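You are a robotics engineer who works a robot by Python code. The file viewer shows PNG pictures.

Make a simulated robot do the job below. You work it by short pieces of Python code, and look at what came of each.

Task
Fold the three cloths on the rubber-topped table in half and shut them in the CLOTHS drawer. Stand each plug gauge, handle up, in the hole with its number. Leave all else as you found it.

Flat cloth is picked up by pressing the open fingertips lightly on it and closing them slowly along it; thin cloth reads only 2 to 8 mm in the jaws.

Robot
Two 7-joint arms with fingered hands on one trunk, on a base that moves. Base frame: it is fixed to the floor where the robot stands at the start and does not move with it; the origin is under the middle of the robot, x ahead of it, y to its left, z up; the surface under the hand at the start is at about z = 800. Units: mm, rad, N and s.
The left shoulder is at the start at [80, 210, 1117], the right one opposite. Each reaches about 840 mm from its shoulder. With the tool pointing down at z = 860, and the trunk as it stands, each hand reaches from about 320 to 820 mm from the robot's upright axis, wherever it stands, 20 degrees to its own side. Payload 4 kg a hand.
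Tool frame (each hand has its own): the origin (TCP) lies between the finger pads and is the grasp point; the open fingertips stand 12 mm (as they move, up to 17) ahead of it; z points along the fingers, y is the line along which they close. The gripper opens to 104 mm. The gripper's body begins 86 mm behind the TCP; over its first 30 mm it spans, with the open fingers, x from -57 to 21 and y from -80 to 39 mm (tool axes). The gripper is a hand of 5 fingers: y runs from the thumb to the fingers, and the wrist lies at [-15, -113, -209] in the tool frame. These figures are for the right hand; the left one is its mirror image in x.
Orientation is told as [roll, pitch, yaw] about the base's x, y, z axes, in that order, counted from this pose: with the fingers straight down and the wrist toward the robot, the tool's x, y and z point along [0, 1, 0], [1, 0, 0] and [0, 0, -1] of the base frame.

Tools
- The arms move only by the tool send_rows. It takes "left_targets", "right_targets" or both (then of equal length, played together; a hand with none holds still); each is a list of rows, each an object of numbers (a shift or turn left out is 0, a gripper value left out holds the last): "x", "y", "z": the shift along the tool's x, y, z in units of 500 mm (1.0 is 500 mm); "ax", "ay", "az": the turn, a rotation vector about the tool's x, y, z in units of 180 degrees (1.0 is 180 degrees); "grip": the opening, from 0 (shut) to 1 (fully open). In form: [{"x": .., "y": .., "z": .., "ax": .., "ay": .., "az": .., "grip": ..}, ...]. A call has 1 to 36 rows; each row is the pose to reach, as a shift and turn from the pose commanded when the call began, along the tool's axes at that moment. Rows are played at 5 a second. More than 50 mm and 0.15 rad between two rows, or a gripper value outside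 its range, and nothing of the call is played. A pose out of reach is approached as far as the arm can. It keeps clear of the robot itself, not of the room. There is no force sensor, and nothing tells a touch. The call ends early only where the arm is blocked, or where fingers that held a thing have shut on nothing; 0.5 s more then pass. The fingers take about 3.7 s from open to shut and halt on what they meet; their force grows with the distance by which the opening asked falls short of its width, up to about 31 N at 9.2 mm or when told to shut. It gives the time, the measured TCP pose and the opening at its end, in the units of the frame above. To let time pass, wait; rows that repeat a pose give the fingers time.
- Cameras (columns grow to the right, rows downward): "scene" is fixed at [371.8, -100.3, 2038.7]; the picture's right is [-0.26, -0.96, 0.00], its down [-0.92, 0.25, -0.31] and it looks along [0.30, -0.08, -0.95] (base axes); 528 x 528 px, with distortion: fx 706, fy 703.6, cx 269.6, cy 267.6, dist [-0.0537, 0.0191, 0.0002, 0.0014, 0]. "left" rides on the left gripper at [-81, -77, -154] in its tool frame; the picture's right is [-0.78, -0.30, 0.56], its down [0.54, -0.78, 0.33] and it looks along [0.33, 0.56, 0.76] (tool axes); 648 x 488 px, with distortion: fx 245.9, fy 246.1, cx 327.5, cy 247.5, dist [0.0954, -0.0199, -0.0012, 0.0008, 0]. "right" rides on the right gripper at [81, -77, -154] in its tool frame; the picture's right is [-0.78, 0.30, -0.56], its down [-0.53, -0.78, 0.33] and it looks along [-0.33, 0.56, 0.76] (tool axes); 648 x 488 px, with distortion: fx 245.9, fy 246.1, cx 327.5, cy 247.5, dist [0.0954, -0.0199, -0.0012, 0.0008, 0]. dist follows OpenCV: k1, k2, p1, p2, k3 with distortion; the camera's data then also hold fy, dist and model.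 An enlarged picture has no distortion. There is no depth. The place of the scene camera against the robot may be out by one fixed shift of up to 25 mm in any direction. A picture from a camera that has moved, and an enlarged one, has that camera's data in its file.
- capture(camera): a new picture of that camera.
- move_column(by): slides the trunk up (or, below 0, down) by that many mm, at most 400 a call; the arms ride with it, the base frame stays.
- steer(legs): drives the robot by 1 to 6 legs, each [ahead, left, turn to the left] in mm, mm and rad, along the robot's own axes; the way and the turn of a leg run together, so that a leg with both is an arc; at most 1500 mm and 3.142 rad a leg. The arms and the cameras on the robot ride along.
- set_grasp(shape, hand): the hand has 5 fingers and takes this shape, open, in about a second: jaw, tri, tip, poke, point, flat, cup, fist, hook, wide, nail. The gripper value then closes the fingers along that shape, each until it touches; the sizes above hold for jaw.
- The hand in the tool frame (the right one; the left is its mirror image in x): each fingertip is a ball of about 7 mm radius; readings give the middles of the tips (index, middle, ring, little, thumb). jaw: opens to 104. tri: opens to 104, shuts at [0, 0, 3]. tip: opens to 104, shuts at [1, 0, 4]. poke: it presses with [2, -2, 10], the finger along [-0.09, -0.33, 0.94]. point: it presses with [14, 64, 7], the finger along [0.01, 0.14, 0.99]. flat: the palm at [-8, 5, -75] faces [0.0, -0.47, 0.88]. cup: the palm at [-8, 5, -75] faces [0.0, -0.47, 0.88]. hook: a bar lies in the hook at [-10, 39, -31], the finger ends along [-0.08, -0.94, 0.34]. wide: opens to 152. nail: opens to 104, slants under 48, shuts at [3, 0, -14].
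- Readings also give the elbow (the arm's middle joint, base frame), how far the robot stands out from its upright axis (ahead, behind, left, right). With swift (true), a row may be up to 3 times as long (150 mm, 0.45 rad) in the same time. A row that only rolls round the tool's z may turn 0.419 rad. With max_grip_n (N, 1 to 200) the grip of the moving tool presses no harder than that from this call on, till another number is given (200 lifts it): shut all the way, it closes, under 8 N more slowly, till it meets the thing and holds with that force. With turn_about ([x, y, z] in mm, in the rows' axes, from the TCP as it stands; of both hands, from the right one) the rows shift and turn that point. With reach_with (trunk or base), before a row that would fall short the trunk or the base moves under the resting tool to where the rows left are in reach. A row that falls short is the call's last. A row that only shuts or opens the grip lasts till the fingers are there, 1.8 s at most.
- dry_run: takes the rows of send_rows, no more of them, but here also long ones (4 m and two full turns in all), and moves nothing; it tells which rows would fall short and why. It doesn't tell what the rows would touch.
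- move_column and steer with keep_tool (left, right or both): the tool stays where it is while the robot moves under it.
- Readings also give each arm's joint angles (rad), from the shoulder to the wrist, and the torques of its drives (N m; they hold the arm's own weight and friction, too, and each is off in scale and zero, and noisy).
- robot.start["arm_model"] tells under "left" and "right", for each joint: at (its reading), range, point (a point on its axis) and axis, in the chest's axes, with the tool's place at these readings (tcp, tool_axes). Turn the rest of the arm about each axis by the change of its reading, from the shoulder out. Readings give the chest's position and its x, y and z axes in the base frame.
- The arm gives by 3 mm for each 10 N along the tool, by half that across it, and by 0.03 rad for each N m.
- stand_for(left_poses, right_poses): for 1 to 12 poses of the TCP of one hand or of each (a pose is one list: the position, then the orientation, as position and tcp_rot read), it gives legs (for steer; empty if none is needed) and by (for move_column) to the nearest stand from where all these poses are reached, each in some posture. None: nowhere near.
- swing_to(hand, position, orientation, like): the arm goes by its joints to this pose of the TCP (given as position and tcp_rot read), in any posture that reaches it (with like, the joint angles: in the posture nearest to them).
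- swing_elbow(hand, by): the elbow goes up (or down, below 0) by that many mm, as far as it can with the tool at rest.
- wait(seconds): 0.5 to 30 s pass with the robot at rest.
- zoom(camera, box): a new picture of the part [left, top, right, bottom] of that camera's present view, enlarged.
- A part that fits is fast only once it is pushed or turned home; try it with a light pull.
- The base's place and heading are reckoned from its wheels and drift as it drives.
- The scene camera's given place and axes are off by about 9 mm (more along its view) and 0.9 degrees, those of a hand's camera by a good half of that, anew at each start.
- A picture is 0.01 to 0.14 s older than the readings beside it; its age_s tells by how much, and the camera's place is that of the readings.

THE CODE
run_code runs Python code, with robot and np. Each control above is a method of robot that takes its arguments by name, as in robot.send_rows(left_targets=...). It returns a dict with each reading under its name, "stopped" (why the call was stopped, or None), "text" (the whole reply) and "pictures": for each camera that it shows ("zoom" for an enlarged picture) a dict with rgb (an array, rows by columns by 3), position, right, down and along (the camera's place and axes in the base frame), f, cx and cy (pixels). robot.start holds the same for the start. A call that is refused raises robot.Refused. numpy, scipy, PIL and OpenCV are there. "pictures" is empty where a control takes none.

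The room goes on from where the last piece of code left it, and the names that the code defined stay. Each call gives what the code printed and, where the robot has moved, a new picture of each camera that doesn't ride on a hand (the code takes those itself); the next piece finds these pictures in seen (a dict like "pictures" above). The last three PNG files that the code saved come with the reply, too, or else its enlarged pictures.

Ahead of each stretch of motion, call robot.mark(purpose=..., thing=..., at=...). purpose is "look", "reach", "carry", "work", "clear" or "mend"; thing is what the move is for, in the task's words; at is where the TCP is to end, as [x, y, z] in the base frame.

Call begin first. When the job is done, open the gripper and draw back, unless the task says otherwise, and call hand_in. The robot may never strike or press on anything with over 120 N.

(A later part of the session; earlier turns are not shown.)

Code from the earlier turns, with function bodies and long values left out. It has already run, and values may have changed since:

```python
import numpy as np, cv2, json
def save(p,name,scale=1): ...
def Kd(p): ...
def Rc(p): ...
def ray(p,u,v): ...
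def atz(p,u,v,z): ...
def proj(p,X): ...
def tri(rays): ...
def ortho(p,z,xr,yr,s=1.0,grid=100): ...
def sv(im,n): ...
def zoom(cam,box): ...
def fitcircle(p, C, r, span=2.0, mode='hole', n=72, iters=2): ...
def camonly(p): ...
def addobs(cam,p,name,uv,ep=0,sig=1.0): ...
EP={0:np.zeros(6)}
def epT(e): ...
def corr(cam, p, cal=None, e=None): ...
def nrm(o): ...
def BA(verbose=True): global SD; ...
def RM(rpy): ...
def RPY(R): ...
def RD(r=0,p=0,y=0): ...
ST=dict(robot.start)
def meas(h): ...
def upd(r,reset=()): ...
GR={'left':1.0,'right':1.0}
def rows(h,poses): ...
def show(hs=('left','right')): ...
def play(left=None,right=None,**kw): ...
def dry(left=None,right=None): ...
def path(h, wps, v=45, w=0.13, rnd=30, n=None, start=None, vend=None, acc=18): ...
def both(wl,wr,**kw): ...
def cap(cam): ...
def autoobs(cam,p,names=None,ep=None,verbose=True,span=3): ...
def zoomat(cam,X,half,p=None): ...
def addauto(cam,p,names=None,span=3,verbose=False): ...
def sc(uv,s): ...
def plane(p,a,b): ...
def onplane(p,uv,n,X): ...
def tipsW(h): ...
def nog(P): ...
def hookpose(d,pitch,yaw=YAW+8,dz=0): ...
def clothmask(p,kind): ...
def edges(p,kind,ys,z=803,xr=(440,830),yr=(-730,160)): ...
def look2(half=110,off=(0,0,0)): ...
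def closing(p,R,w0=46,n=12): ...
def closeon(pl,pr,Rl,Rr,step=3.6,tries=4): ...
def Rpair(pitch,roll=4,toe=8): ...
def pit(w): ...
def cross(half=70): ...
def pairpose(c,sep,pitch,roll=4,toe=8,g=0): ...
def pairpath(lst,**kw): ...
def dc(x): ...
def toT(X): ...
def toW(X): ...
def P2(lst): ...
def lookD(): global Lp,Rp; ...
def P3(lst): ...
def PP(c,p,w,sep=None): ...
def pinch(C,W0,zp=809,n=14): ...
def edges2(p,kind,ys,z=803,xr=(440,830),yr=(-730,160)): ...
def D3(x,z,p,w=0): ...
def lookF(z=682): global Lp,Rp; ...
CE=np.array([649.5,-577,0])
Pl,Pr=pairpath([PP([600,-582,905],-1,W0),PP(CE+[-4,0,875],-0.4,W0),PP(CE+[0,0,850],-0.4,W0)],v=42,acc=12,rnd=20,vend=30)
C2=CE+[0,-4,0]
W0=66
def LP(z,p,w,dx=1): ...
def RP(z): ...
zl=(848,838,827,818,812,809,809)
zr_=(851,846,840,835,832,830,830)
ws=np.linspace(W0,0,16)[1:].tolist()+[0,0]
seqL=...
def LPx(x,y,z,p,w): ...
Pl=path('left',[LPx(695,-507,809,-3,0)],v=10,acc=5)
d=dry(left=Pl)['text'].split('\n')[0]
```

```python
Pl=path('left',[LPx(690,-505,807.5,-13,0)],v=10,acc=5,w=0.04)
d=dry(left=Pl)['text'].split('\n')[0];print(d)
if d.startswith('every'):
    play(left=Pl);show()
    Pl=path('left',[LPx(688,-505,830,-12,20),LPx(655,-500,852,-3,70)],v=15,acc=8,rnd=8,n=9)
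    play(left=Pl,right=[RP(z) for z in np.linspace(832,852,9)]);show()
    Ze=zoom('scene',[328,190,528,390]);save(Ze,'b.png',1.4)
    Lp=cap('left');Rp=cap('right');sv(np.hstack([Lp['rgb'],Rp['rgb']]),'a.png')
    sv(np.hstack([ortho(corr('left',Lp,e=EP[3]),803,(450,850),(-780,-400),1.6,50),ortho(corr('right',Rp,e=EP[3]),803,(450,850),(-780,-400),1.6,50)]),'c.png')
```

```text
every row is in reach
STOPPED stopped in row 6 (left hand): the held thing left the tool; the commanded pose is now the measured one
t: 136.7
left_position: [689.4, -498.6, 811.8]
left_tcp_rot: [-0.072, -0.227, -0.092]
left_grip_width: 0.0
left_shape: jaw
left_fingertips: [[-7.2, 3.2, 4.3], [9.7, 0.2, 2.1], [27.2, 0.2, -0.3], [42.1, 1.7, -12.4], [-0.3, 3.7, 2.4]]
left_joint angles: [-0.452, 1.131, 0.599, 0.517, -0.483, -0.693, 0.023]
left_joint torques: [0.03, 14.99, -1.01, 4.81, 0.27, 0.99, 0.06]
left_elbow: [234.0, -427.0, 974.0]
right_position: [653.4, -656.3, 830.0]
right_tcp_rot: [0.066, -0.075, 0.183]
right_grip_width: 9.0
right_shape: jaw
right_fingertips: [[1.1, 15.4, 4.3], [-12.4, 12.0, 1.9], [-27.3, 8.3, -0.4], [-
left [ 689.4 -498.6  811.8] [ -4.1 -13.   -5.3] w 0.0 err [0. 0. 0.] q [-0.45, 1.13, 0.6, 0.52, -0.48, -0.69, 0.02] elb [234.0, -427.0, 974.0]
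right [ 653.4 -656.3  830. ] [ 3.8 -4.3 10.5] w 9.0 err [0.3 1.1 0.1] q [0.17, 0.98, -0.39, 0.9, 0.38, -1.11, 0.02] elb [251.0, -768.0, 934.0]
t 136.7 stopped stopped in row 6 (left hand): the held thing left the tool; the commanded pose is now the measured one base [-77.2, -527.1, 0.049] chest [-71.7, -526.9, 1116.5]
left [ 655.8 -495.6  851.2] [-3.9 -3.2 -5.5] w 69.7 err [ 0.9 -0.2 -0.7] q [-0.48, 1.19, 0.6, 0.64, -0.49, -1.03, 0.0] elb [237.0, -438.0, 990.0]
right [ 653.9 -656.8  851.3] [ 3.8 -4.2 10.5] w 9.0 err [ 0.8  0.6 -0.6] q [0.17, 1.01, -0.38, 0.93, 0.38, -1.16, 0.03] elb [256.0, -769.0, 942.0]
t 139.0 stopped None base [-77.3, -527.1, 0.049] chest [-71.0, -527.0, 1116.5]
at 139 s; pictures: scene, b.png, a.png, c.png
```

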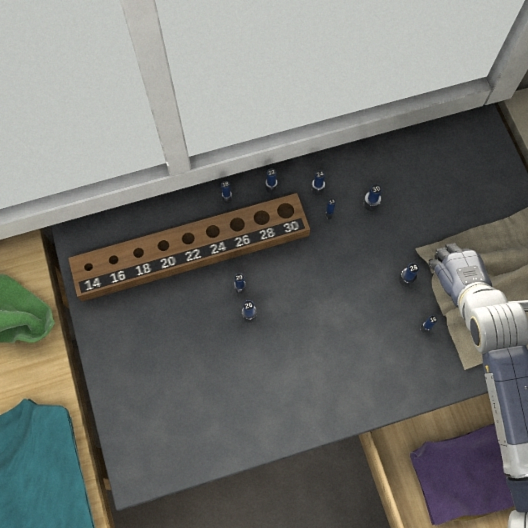

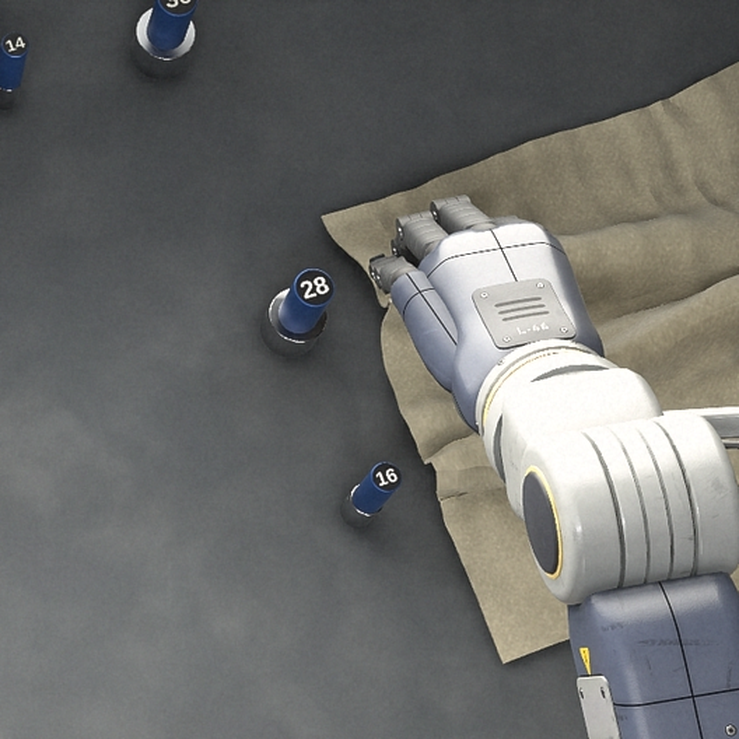

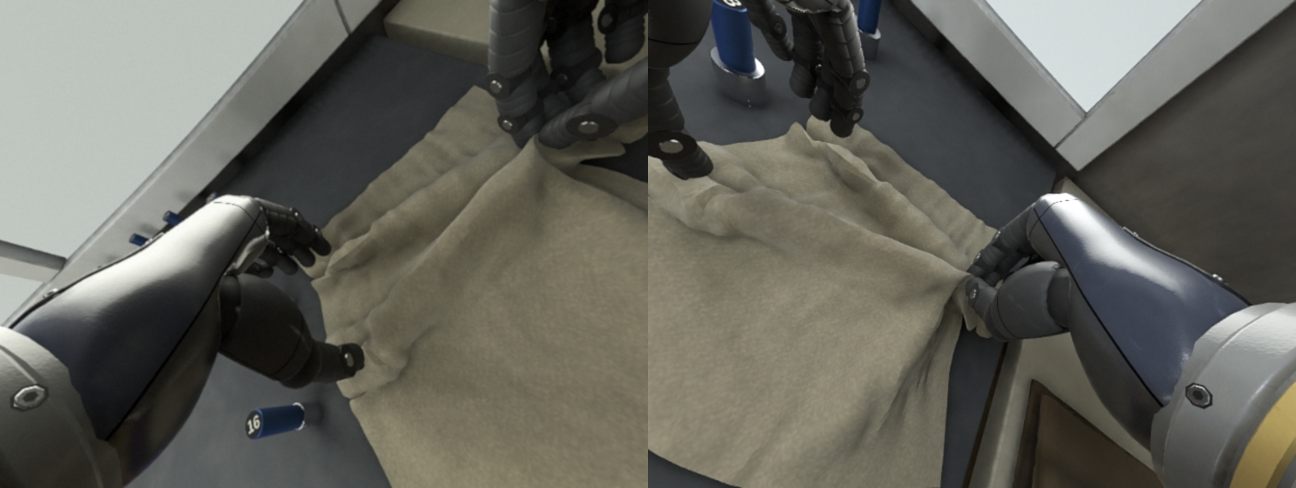

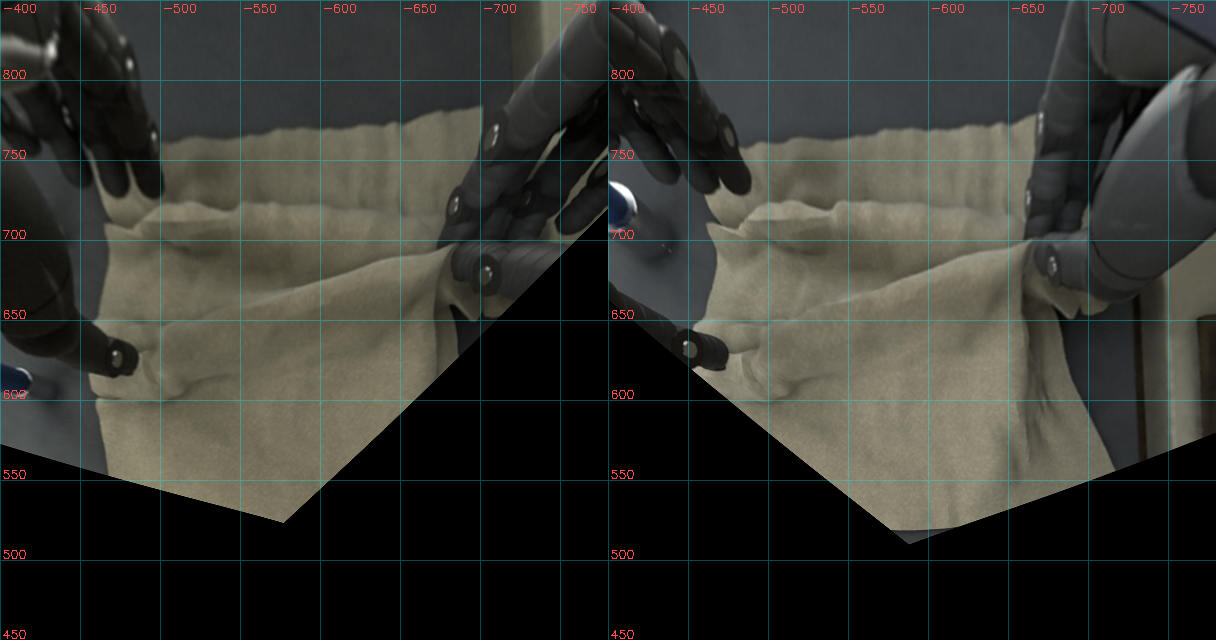

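```python
robot.mark(purpose='work',thing='beige cloth',at=[664,-500,808])
W0=62;XL=664;YL=-500
zl=(846,837,827,818,812,808.5,808.5);zr_=(849,846,843,841,840,840,840)
play(left=[LPx(655+(XL-655)*min(1,(i+1)/3),YL,z,-2,W0) for i,z in enumerate(zl)],right=[RP(z) for z in zr_]);show();print(tipsW('left'))
ws=np.linspace(W0,26,10)[1:].tolist()
seqL=[LPx(XL,YL,808.5-0.08*i,-2-1.5*(i/8),w) for i,w in enumerate(ws)]
play(left=seqL);show();print(ST['left_fingertips'],tipsW('left')[:,2])
sv(np.vstack([cross(130),look2(110)]),'a.png')
```

```text
left [ 665.1 -495.6  813.4] [-3.7 -2.2 -5.5] w 62.2 err [ 1.2 -0.2  5. ] q [-0.42, 1.21, 0.58, 0.45, -0.5, -0.9, 0.05] elb [246.0, -424.0, 995.0]
right [ 653.  -656.2  840.5] [ 3.8 -4.3 10.5] w 9.0 err [-0.1  1.2  0.6] q [0.16, 1.0, -0.38, 0.92, 0.38, -1.13, 0.03] elb [253.0, -768.0, 938.0]
t 140.5 stopped None base [-77.3, -527.1, 0.049] chest [-72.4, -527.1, 1116.8]
[[ 702.8 -505.6  811. ]
 [ 703.9 -487.6  809.8]
 [ 706.5 -472.4  813.2]
 [ 709.6 -455.7  823.7]
 [ 627.  -491.2  808.9]]
left [ 666.5 -495.4  811.3] [-3.7 -4.2 -5.4] w 19.9 err [ 2.6 -0.   3.6] q [-0.44, 1.17, 0.58, 0.51, -0.49, -0.88, 0.04] elb [240.0, -427.0, 985.0]
right [ 653.3 -656.5  840.3] [ 3.8 -4.3 10.5] w 9.0 err [0.2 0.9 0.4] q [0.17, 0.99, -0.38, 0.92, 0.38, -1.14, 0.03] elb [253.0, -768.0, 937.0]
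t 143.0 stopped None base [-77.3, -527.1, 0.049] chest [-71.6, -527.1, 1116.6]
[[-5.1, 12.1, 2.1], [11.2, 20.3, 2.8], [27.9, 16.2, 0.3], [42.0, 18.1, -11.7], [-1.5, -1.4, -1.9]] [810.4 809.3 810.4 821.5 813.2]
at 143 s; pictures: scene, a.png
```

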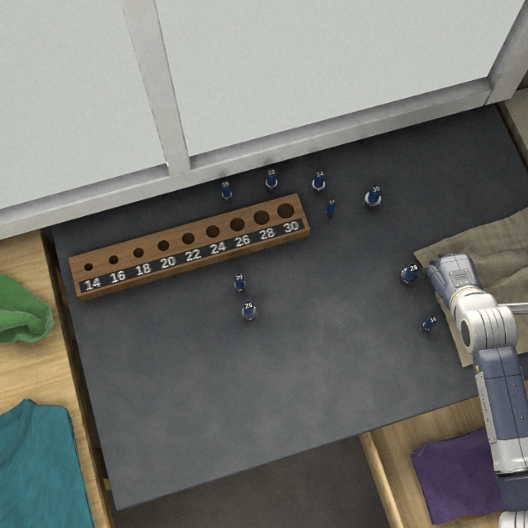

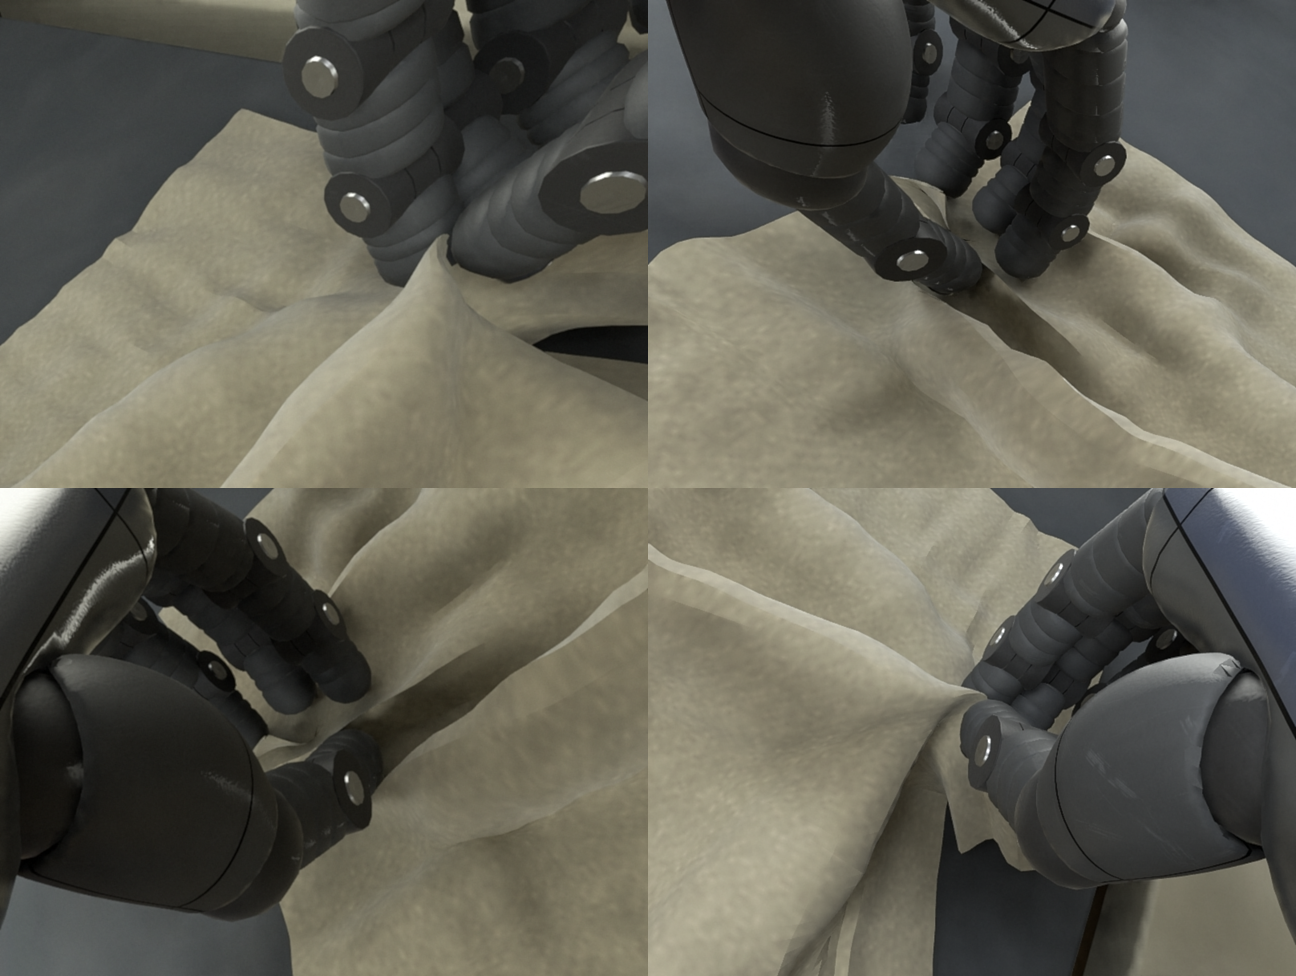

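```python
seqL=[LPx(XL,YL,807.3-0.05*i,-3.5-0.3*i,w) for i,w in enumerate((18,11,4,0,0,0))]
play(left=seqL);show();print(ST['left_fingertips'])
play(left=[LPx(XL-dx,YL,z,-4.6,0) for z,dx in ((813,0),(820,1),(830,3),(840,5),(848,7))],right=[RP(z) for z in (840,841,843,846,848)]);show();print(ST['left_fingertips'])
sv(np.vstack([cross(130),look2(110)]),'a.png')
```

```text
left [ 664.5 -495.6  812.7] [-3.8 -5.2 -5.7] w 1.1 err [ 0.6 -0.2  5.8] q [-0.45, 1.15, 0.59, 0.54, -0.48, -0.88, 0.02] elb [236.0, -429.0, 980.0]
right [ 652.7 -656.5  840.9] [ 3.8 -4.3 10.5] w 9.0 err [-0.4  0.9  1. ] q [0.16, 1.0, -0.38, 0.91, 0.38, -1.13, 0.02] elb [253.0, -768.0, 938.0]
t 145.1 stopped None base [-77.3, -527.1, 0.049] chest [-73.2, -527.0, 1116.6]
[[-6.6, 6.1, 5.0], [11.0, 15.1, 3.5], [27.5, 4.1, -0.5], [42.5, 5.2, -11.8], [-0.4, -5.5, 3.1]]
left [ 657.2 -495.7  847.5] [-3.8 -4.8 -5.6] w 0.0 err [ 0.3 -0.3 -0.4] q [-0.49, 1.16, 0.58, 0.66, -0.47, -1.0, -0.0] elb [233.0, -437.0, 982.0]
right [ 653.8 -656.6  848. ] [ 3.8 -4.3 10.5] w 9.0 err [0.7 0.8 0.1] q [0.17, 1.0, -0.38, 0.92, 0.38, -1.15, 0.03] elb [255.0, -769.0, 940.0]
t 146.6 stopped None base [-77.3, -527.1, 0.049] chest [-71.2, -527.1, 1116.5]
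[[-7.6, 5.6, 4.9], [10.9, 14.0, 1.8], [27.5, 4.1, -0.5], [41.6, 8.3, -12.1], [3.7, 3.1, 0.1]]
at 147 s; pictures: scene, a.png
```

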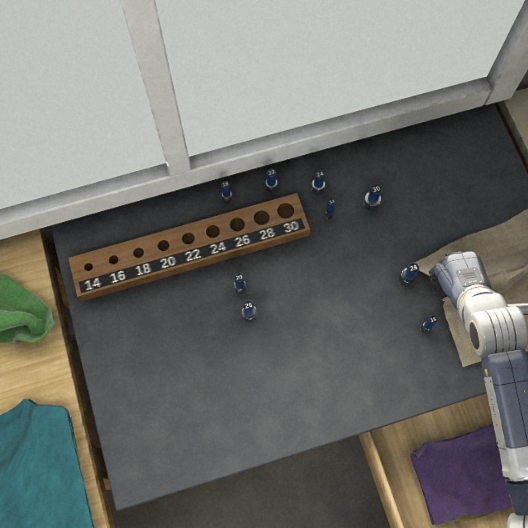

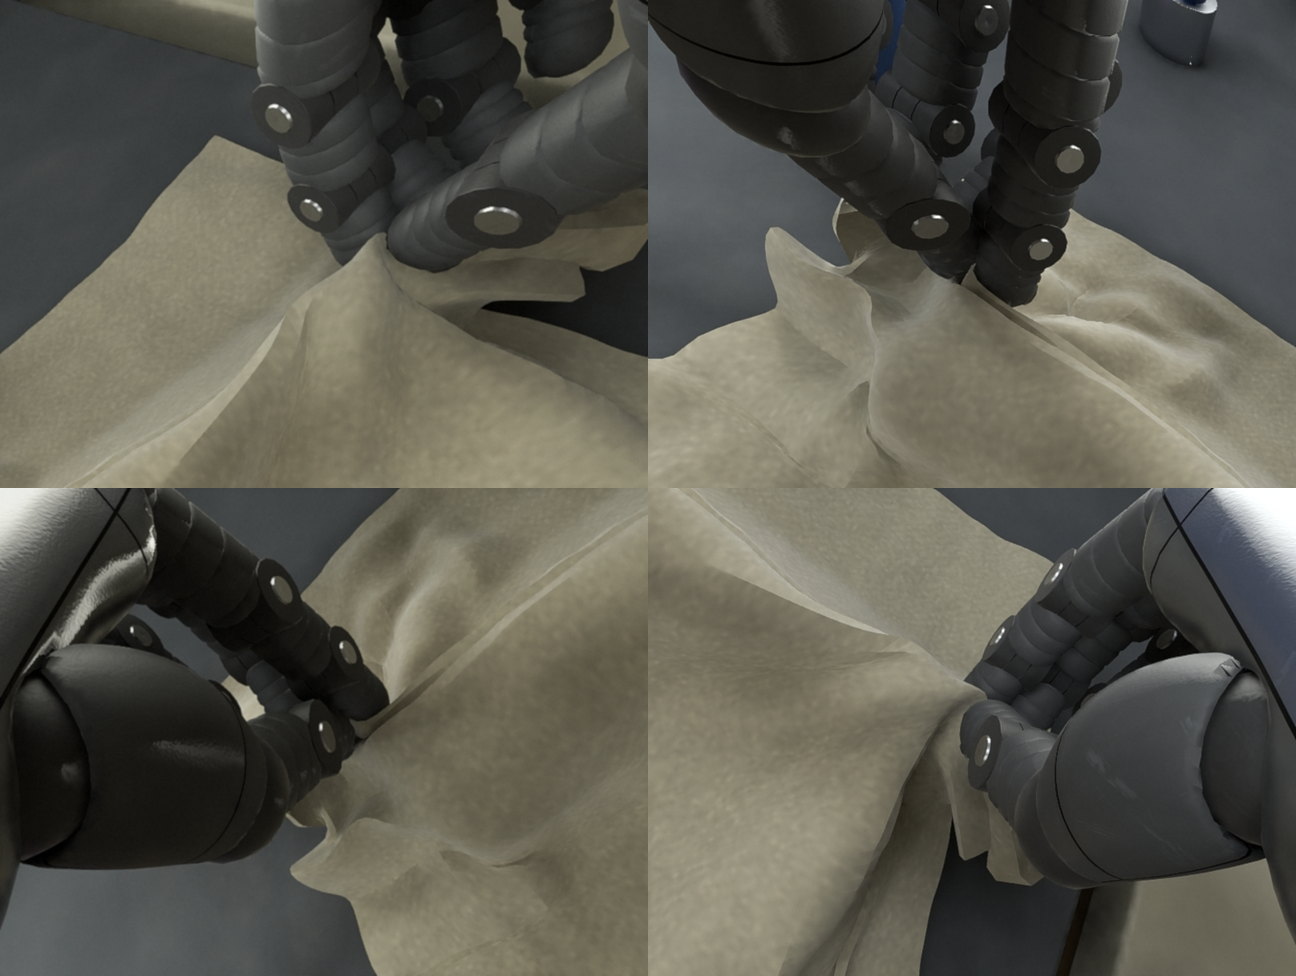

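```python
robot.mark(purpose='work',thing='beige cloth',at=[645,-590,1020])
Pl,Pr=pairpath([PP([652,-588,875],-4.4,0),PP([650,-591,905],-4.4,0)],v=16,acc=6,rnd=10)
play(left=Pl,right=Pr);show()
Ze=zoom('scene',[328,190,528,390]);save(Ze,'b.png',1.4)
Lp=cap('left');Rp=cap('right');sv(np.hstack([Lp['rgb'],Rp['rgb']]),'a.png')
sv(np.hstack([ortho(corr('left',Lp,e=EP[3]),803,(450,850),(-780,-400),1.6,50),ortho(corr('right',Rp,e=EP[3]),803,(450,850),(-780,-400),1.6,50),ortho(corr('scene',Ze),803,(450,850),(-700,-400),1.6,50)]),'c.png')
print([toW(tipsW(h)[[0,1,4]].mean(0)) for h in ('left','right')])
```

```text
left [ 647.1 -505.9  904.4] [-3.8 -4.7 -5.6] w 0.0 err [ 0.3 -0.4 -0.5] q [-0.53, 1.23, 0.59, 0.76, -0.51, -1.14, -0.0] elb [234.0, -453.0, 1000.0]
right [ 654.4 -666.3  905. ] [ 3.8 -4.2 10.5] w 9.0 err [0.8 1.1 0.1] q [0.18, 1.1, -0.35, 0.95, 0.4, -1.28, 0.03] elb [270.0, -773.0, 964.0]
t 148.4 stopped None base [-77.3, -527.1, 0.049] chest [-71.0, -527.1, 1116.4]
[array([ 655.1, -509.1,  902.7]), array([ 665.3, -672.9,  904.5])]
at 149 s; pictures: scene, b.png, a.png, c.png
```

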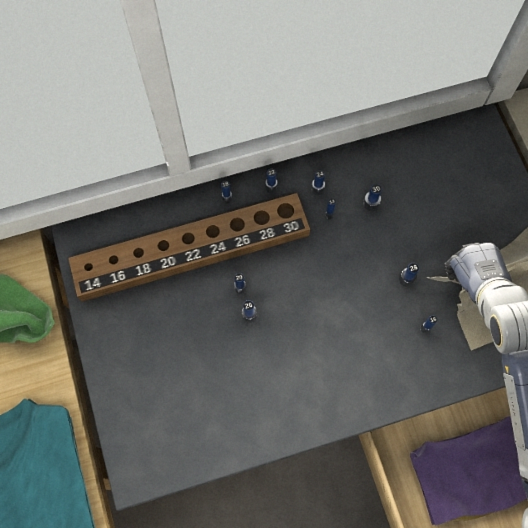

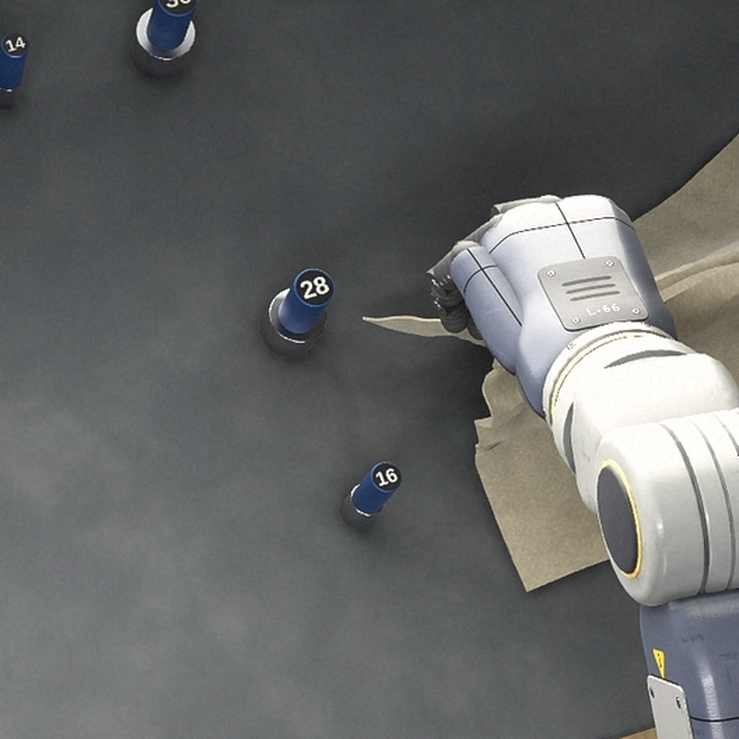

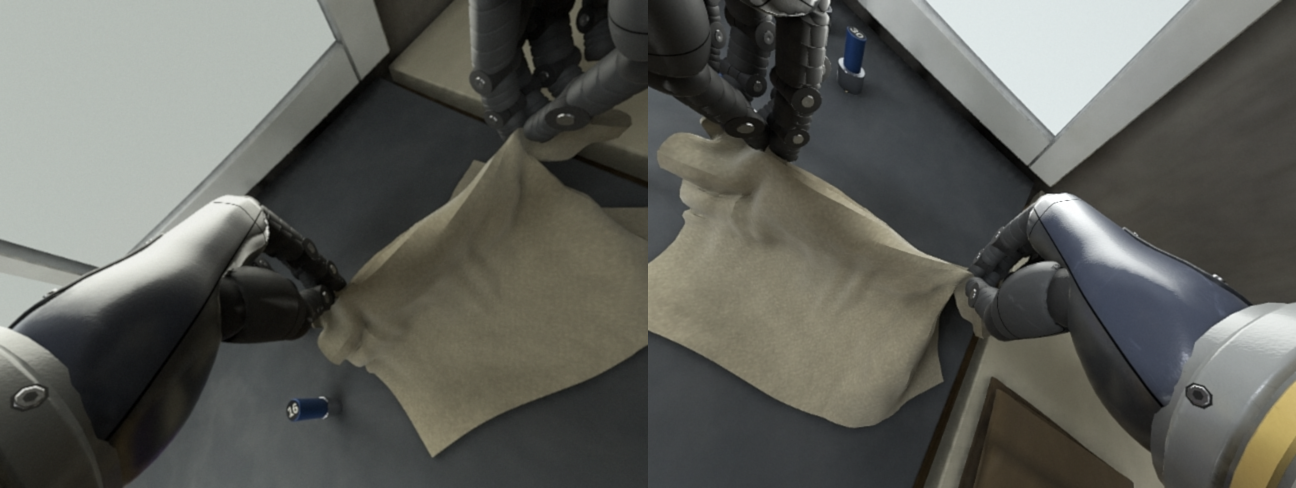

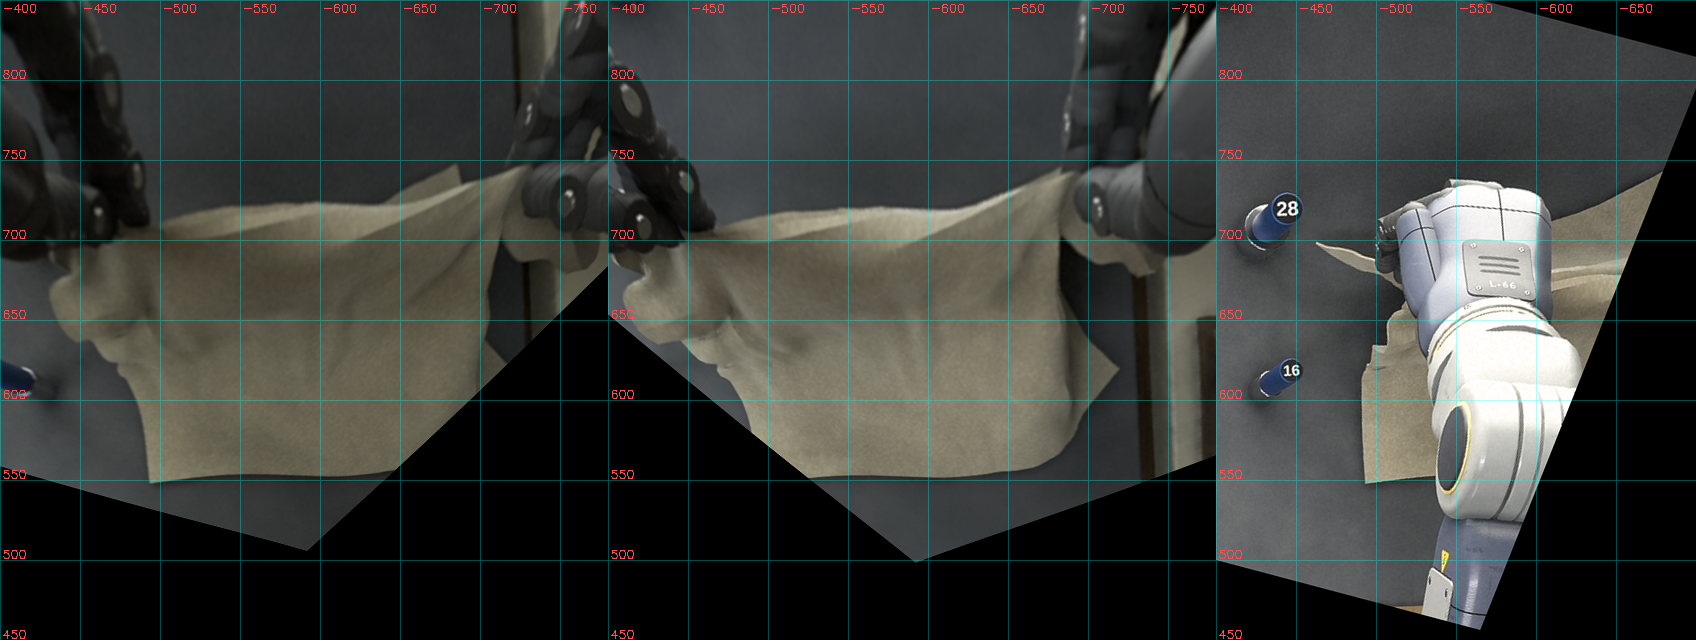

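```python
Pl,Pr=pairpath([PP([625,-591,990],-3,0),PP([590,-591,1030],-3,0)],v=24,acc=7,rnd=20)
play(left=Pl,right=Pr);show()
upd(robot.wait(seconds=0.5))
Ze=zoom('scene',[368,230,528,390]);save(Ze,'b.png',1.4)
Lp=cap('left');Rp=cap('right');sv(np.hstack([Lp['rgb'],Rp['rgb']]),'a.png')
a=zoom('right',[20,100,380,400]);c=zoom('left',[280,100,640,400]);sv(np.hstack([c['rgb'],a['rgb']]),'c.png')
```

```text
left [ 586.8 -506.9 1028.9] [-4.1 -3.1 -5.6] w 0.0 err [-0.  -1.2 -1. ] q [-0.63, 1.36, 0.55, 1.02, -0.57, -1.52, -0.05] elb [232.0, -481.0, 1039.0]
right [ 594.4 -666.1 1030.8] [ 3.9 -3.1 10.5] w 9.0 err [0.8 1.5 0.9] q [0.19, 1.25, -0.31, 1.2, 0.43, -1.67, 0.12] elb [289.0, -779.0, 1004.0]
t 150.8 stopped None base [-77.3, -527.1, 0.049] chest [-71.3, -527.3, 1117.1]
at 152 s; pictures: scene, b.png, a.png, c.png
```

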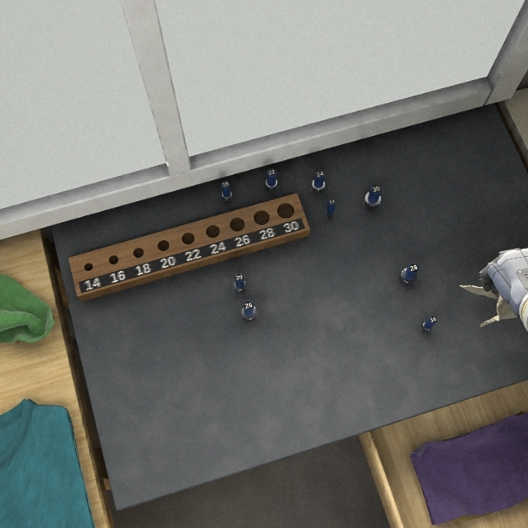

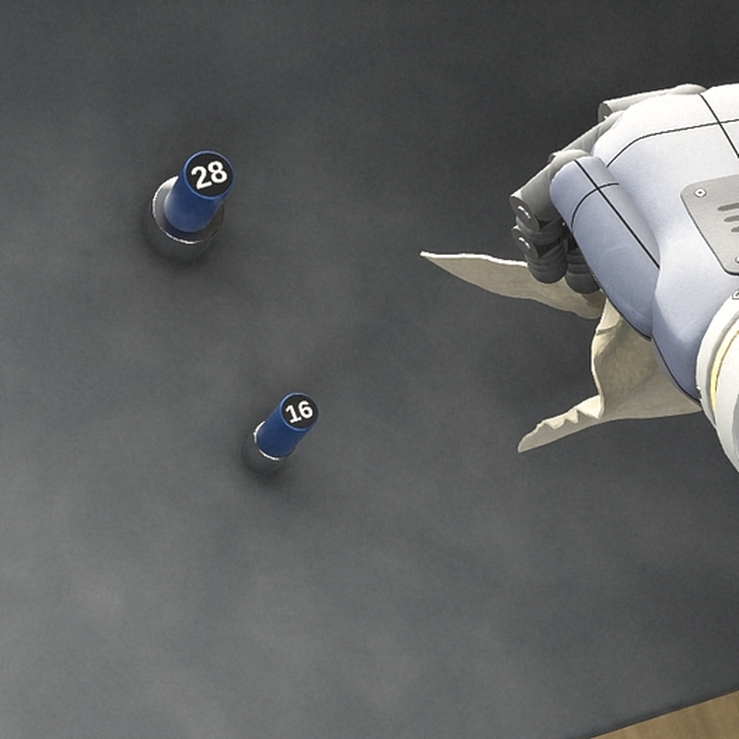

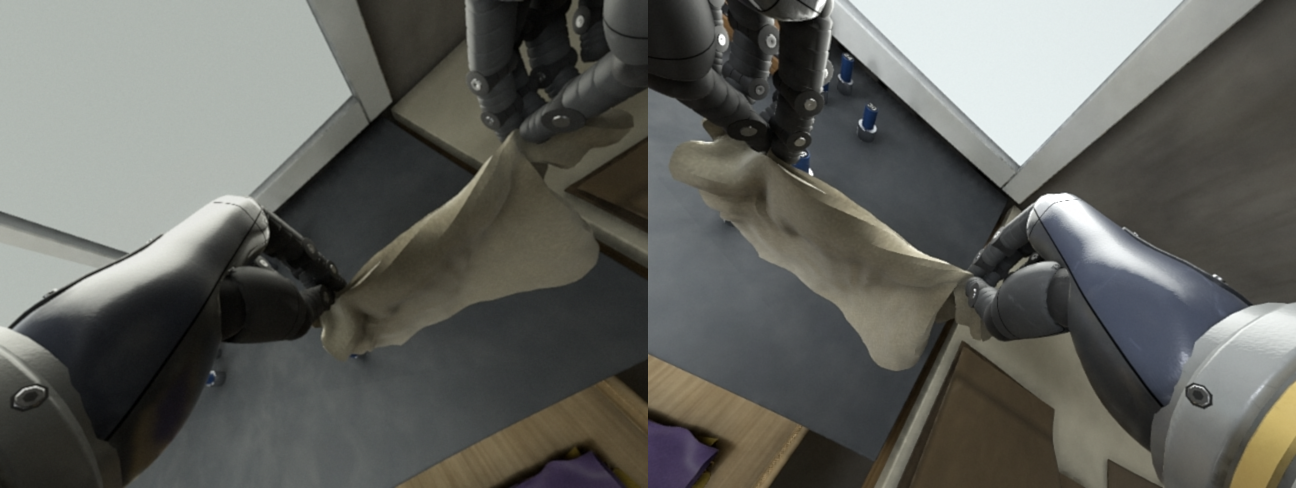

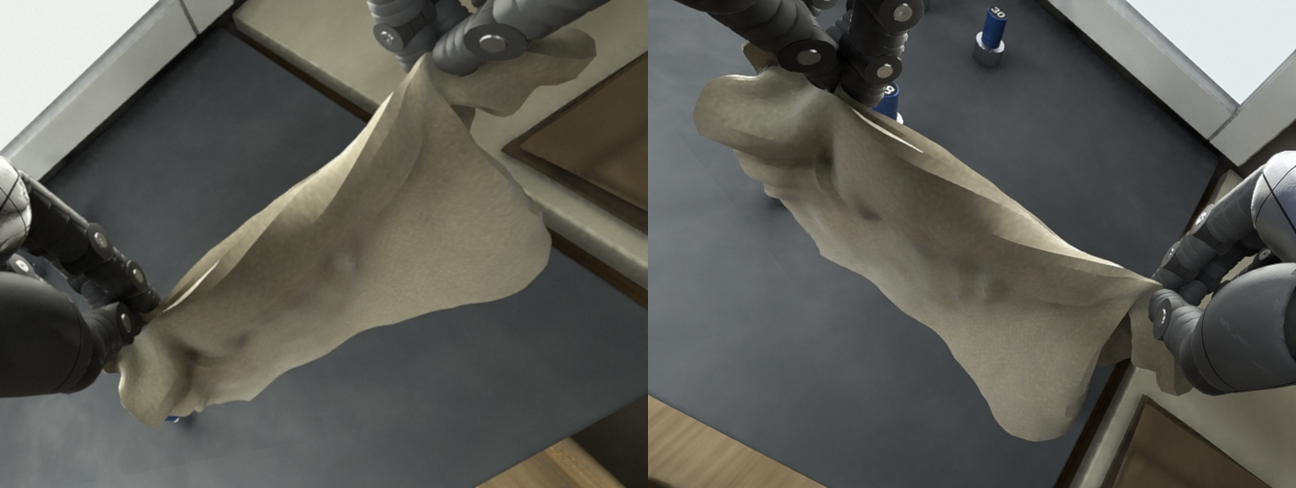

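```python
def HP(h,x,z,p,w=0,yc=-595,sep=164):
    a=pairpose(*PP([x,yc+(x-650)*0.042,z],p,w,sep));return a[0] if h=='left' else a[1]
robot.mark(purpose='mend',thing='beige cloth',at=[700,-595,1000])
Pl,Pr=both([HP('left',700,1018,-12)],[HP('right',700,986,-12)],v=22,acc=6)
d=dry(left=Pl,right=Pr)['text'].split('\n')[0];print(d)
def lookT(z=803):
    global Lp,Rp,Ze
    Ze=zoom('scene',[348,190,528,370]);save(Ze,'b.png',1.3)
    Lp=cap('left');Rp=cap('right');sv(np.hstack([Lp['rgb'],Rp['rgb']]),'a.png')
    sv(np.hstack([ortho(corr('left',Lp,e=EP[3]),z,(450,850),(-780,-400),1.6,50),ortho(corr('right',Rp,e=EP[3]),z,(450,850),(-780,-400),1.6,50)]),'c.png')
if d.startswith('every'):
    play(left=Pl,right=Pr);show();lookT()
```

```text
every row is in reach
left [ 697.2 -506.9 1016.7] [ -4.1 -12.   -5.5] w 0.0 err [ 0.4 -0.7 -1.2] q [-0.44, 1.5, 0.53, 0.48, -0.53, -1.06, 0.05] elb [267.0, -435.0, 1080.0]
right [ 704.5 -667.4  986.5] [  3.7 -11.6  10.7] w 9.0 err [0.8 2.7 0.6] q [0.14, 1.31, -0.32, 0.75, 0.43, -1.18, -0.03] elb [297.0, -767.0, 1021.0]
t 154.1 stopped None base [-77.3, -527.1, 0.049] chest [-70.7, -527.0, 1116.5]
at 155 s; pictures: scene, b.png, a.png, c.png
```

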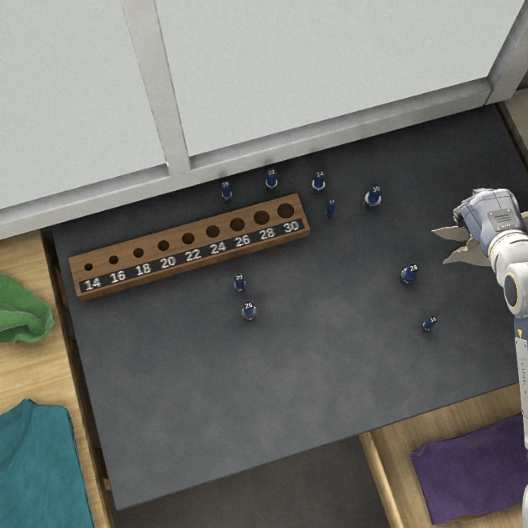

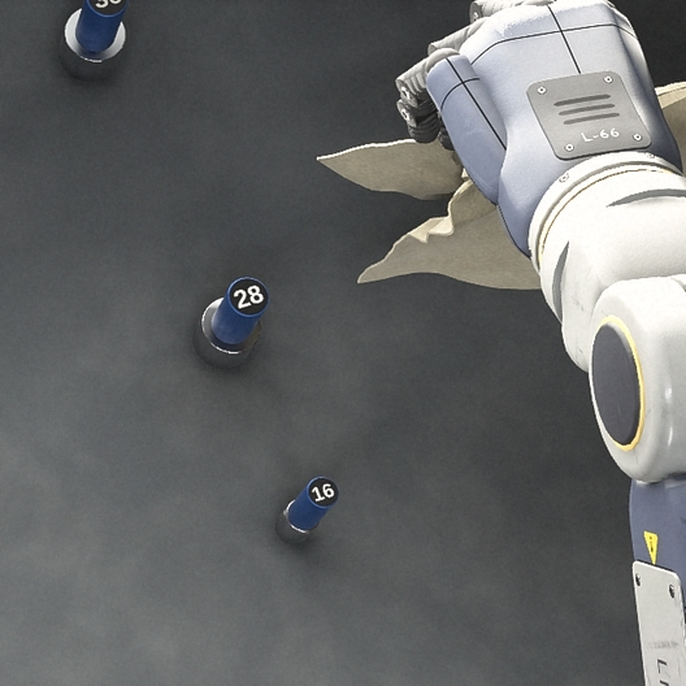

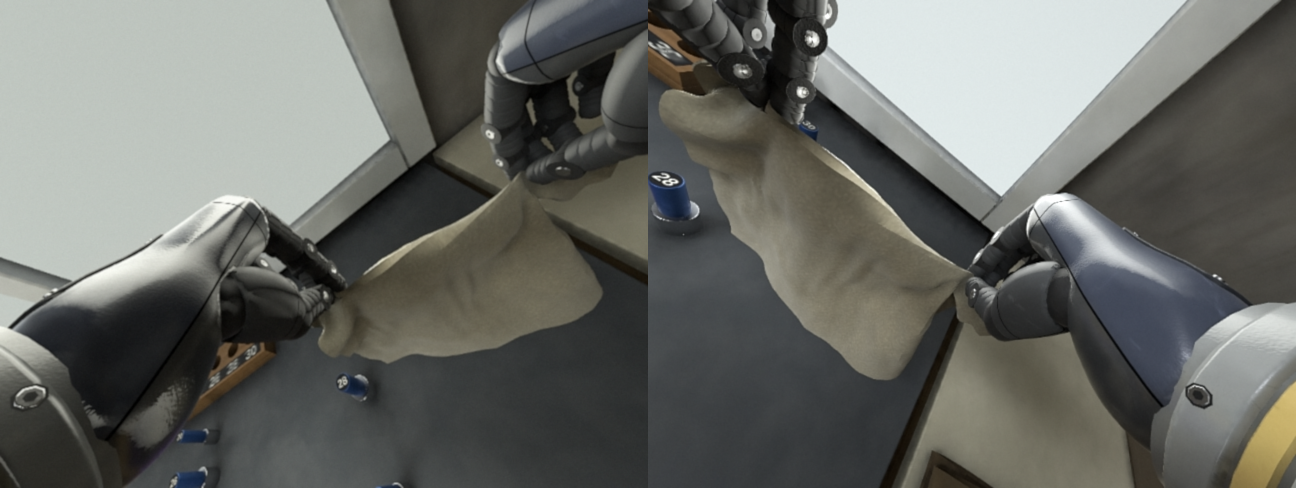

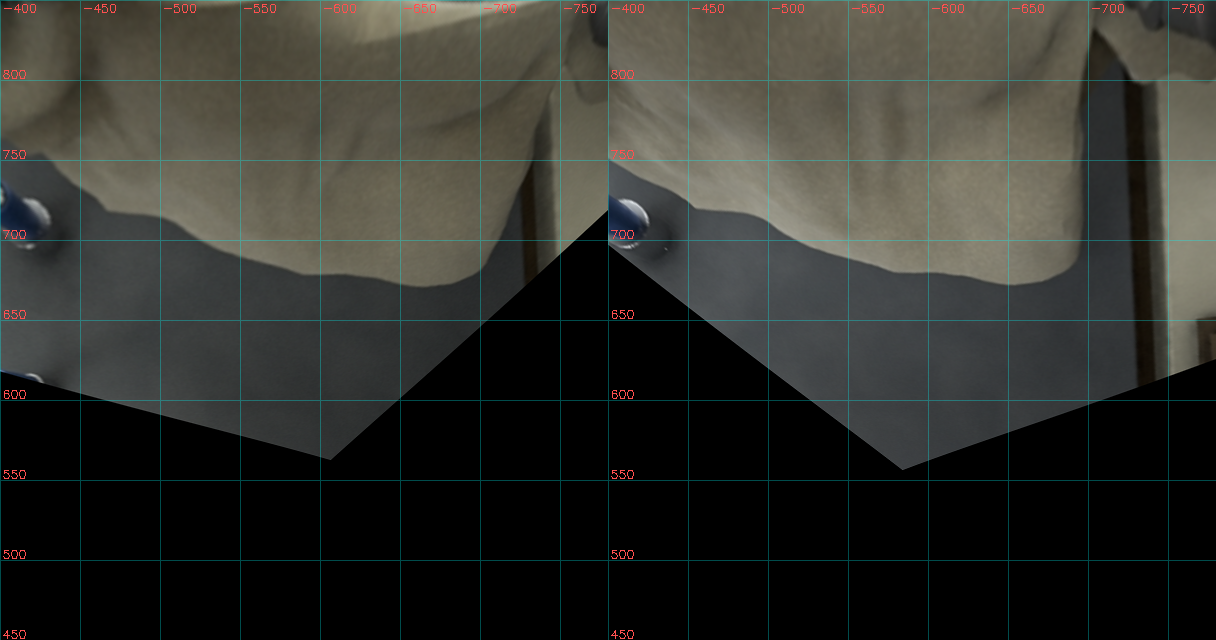

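```python
print('near-left',tri([ray(corr('scene',Ze),*sc((359,282),1.3)),ray(corr('right',Rp,e=EP[3]),732-648,234),ray(corr('left',Lp,e=EP[3]),386,361)]))
print('cone',tri([ray(corr('right',Rp,e=EP[3]),880-648,379),ray(corr('left',Lp,e=EP[3]),592,312)]))
Pl,Pr=both([HP('left',694,985,-10),HP('left',655,966,-8),HP('left',620,950,-6)],[HP('right',694,958,-10),HP('right',655,946,-8),HP('right',612,935,-6)],v=14,acc=6,rnd=8)
play(left=Pl,right=Pr);show();lookT()
```

```text
near-left (array([ 700.6, -481.5,  852.2]), [0.8, 1.4, 2.1])
cone (array([ 667.4, -672.4,  828.9]), [2.8, 2.8])
left [ 616.8 -510.6  948.5] [-3.7 -6.2 -5.5] w 0.0 err [-0.  -0.7 -1.4] q [-0.61, 1.21, 0.57, 0.98, -0.51, -1.29, -0.03] elb [221.0, -469.0, 994.0]
right [ 616.1 -672.5  935.1] [ 3.8 -6.2 10.6] w 9.0 err [0.4 1.6 0.2] q [0.22, 1.02, -0.34, 1.21, 0.39, -1.42, 0.06] elb [256.0, -782.0, 945.0]
t 157.3 stopped None base [-77.3, -527.1, 0.049] chest [-71.3, -527.2, 1116.8]
at 158 s; pictures: scene, b.png, a.png, c.png
```

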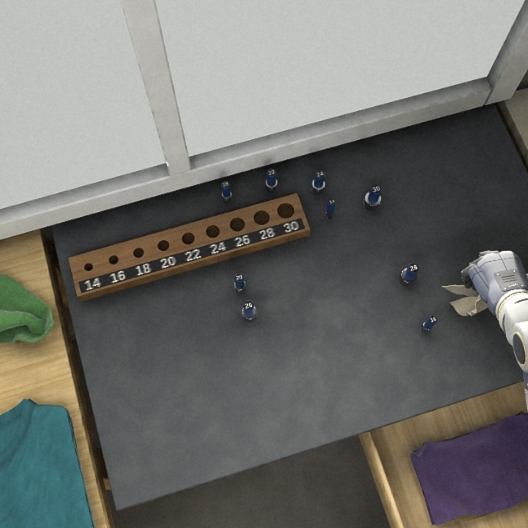

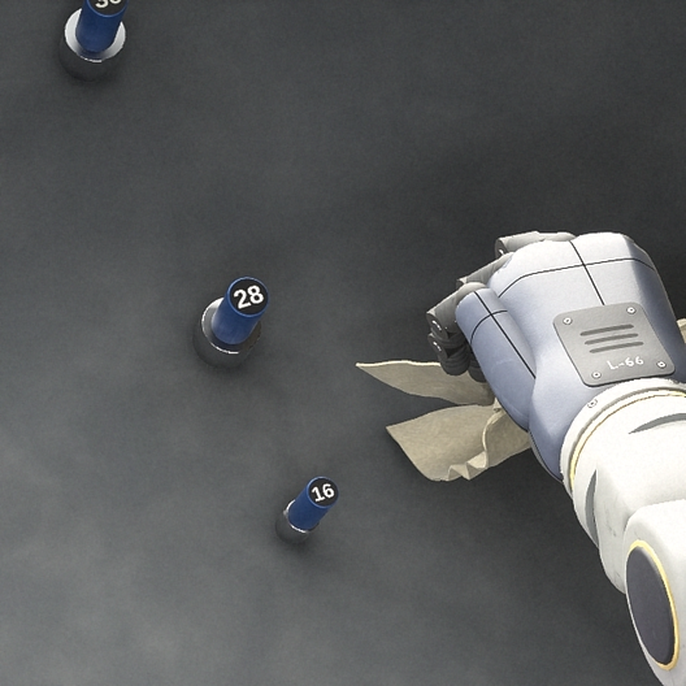

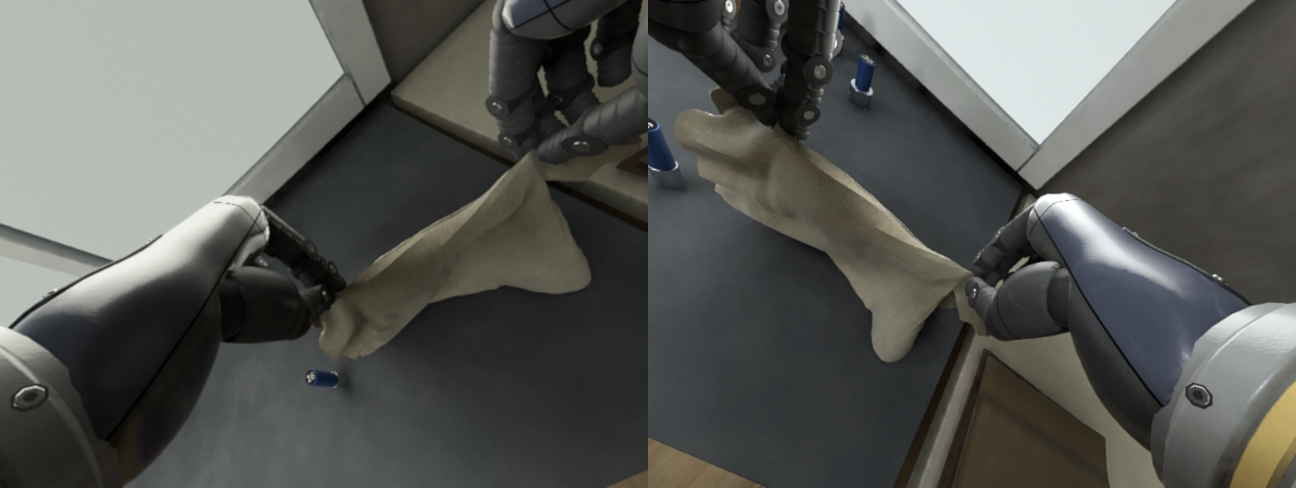

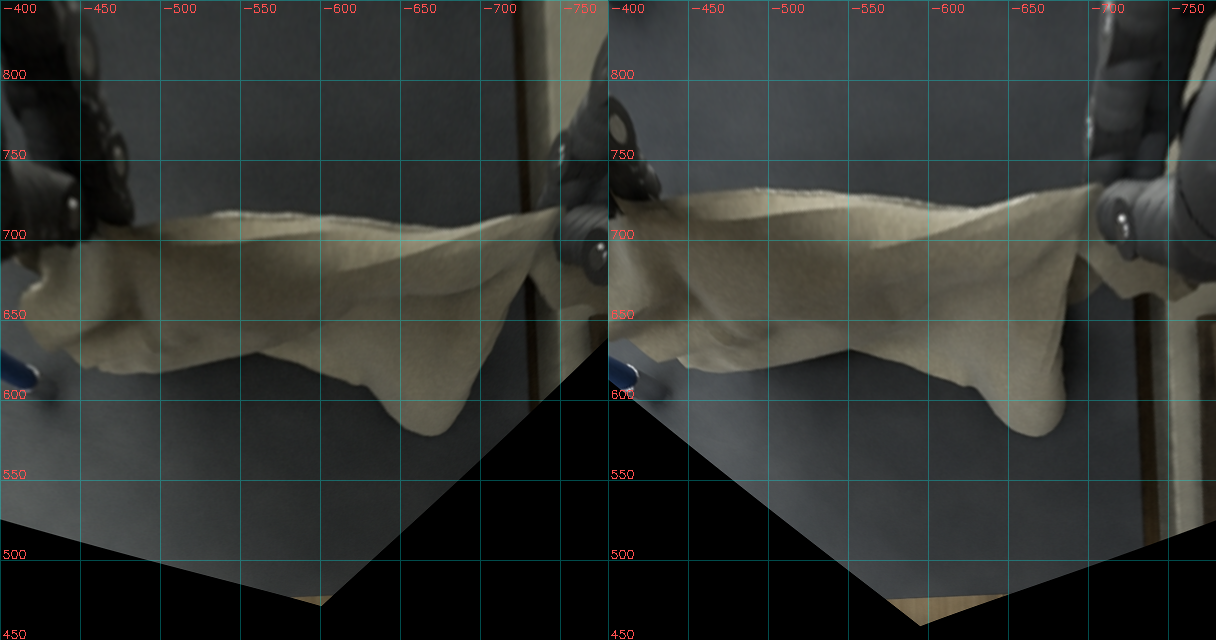

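```python
robot.mark(purpose='mend',thing='beige cloth',at=[590,-590,840])
wl=[HP('left',x,z,p,yc=-585) for x,z,p in ((590,995,-4),(470,995,-3),(462,960,-3))];wr=[HP('right',x,z,p,yc=-585) for x,z,p in ((590,990,-4),(470,990,-3),(462,957,-3))]
Pl,Pr=both(wl,wr,v=26,acc=6,rnd=20)
d=dry(left=Pl,right=Pr)['text'].split('\n')[0];print(d)
if d.startswith('every'):
    play(left=Pl,right=Pr);show()
    wl=[HP('left',x,z,p,yc=-585) for x,z,p in ((500,930,-5),(560,865,-8),(582,845,-10))];wr=[HP('right',x,z,p,yc=-585) for x,z,p in ((500,930,-5),(560,865,-8),(582,845,-10))]
    Pl,Pr=both(wl,wr,v=16,acc=6,rnd=8);play(left=Pl,right=Pr);show()
def lookT(z=803,xr=(400,720)):
    global Lp,Rp,Ze
    Ze=zoom('scene',[368,270,528,430]);save(Ze,'b.png',1.3)
    Lp=cap('left');Rp=cap('right');sv(np.hstack([Lp['rgb'],Rp['rgb']]),'a.png')
    sv(np.hstack([ortho(corr('left',Lp,e=EP[3]),z,xr,(-780,-400),1.7,50),ortho(corr('right',Rp,e=EP[3]),z,xr,(-780,-400),1.7,50)]),'c.png')
lookT()
```

```text
every row is in reach
left [ 458.8 -508.   959. ] [-3.8 -3.4 -5.3] w 0.0 err [ 0.  -0.9 -0.9] q [-0.88, 0.95, 0.57, 1.66, -0.54, -1.7, -0.07] elb [144.0, -495.0, 929.0]
right [ 465.9 -670.1  957.3] [ 3.6 -2.9 10.6] w 9.0 err [0.2 0.8 0.4] q [0.3, 0.83, -0.37, 1.83, 0.39, -1.87, 0.2] elb [215.0, -792.0, 900.0]
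t 160.7 stopped None base [-77.3, -527.1, 0.049] chest [-72.1, -527.3, 1116.5]
left [ 579.1 -501.7  843.8] [-3.8 -9.9 -5.7] w 0.0 err [ 0.3 -0.1 -1.1] q [-0.72, 0.86, 0.64, 1.22, -0.39, -1.11, -0.05] elb [157.0, -458.0, 909.0]
right [ 585.6 -664.2  844.8] [ 3.6 -9.6 10.7] w 9.0 err [-0.1  1.3 -0.1] q [0.26, 0.72, -0.39, 1.38, 0.32, -1.23, 0.05] elb [192.0, -780.0, 879.0]
t 163.8 stopped None base [-77.3, -527.1, 0.049] chest [-71.7, -527.1, 1117.2]
at 164 s; pictures: scene, b.png, a.png, c.png
```

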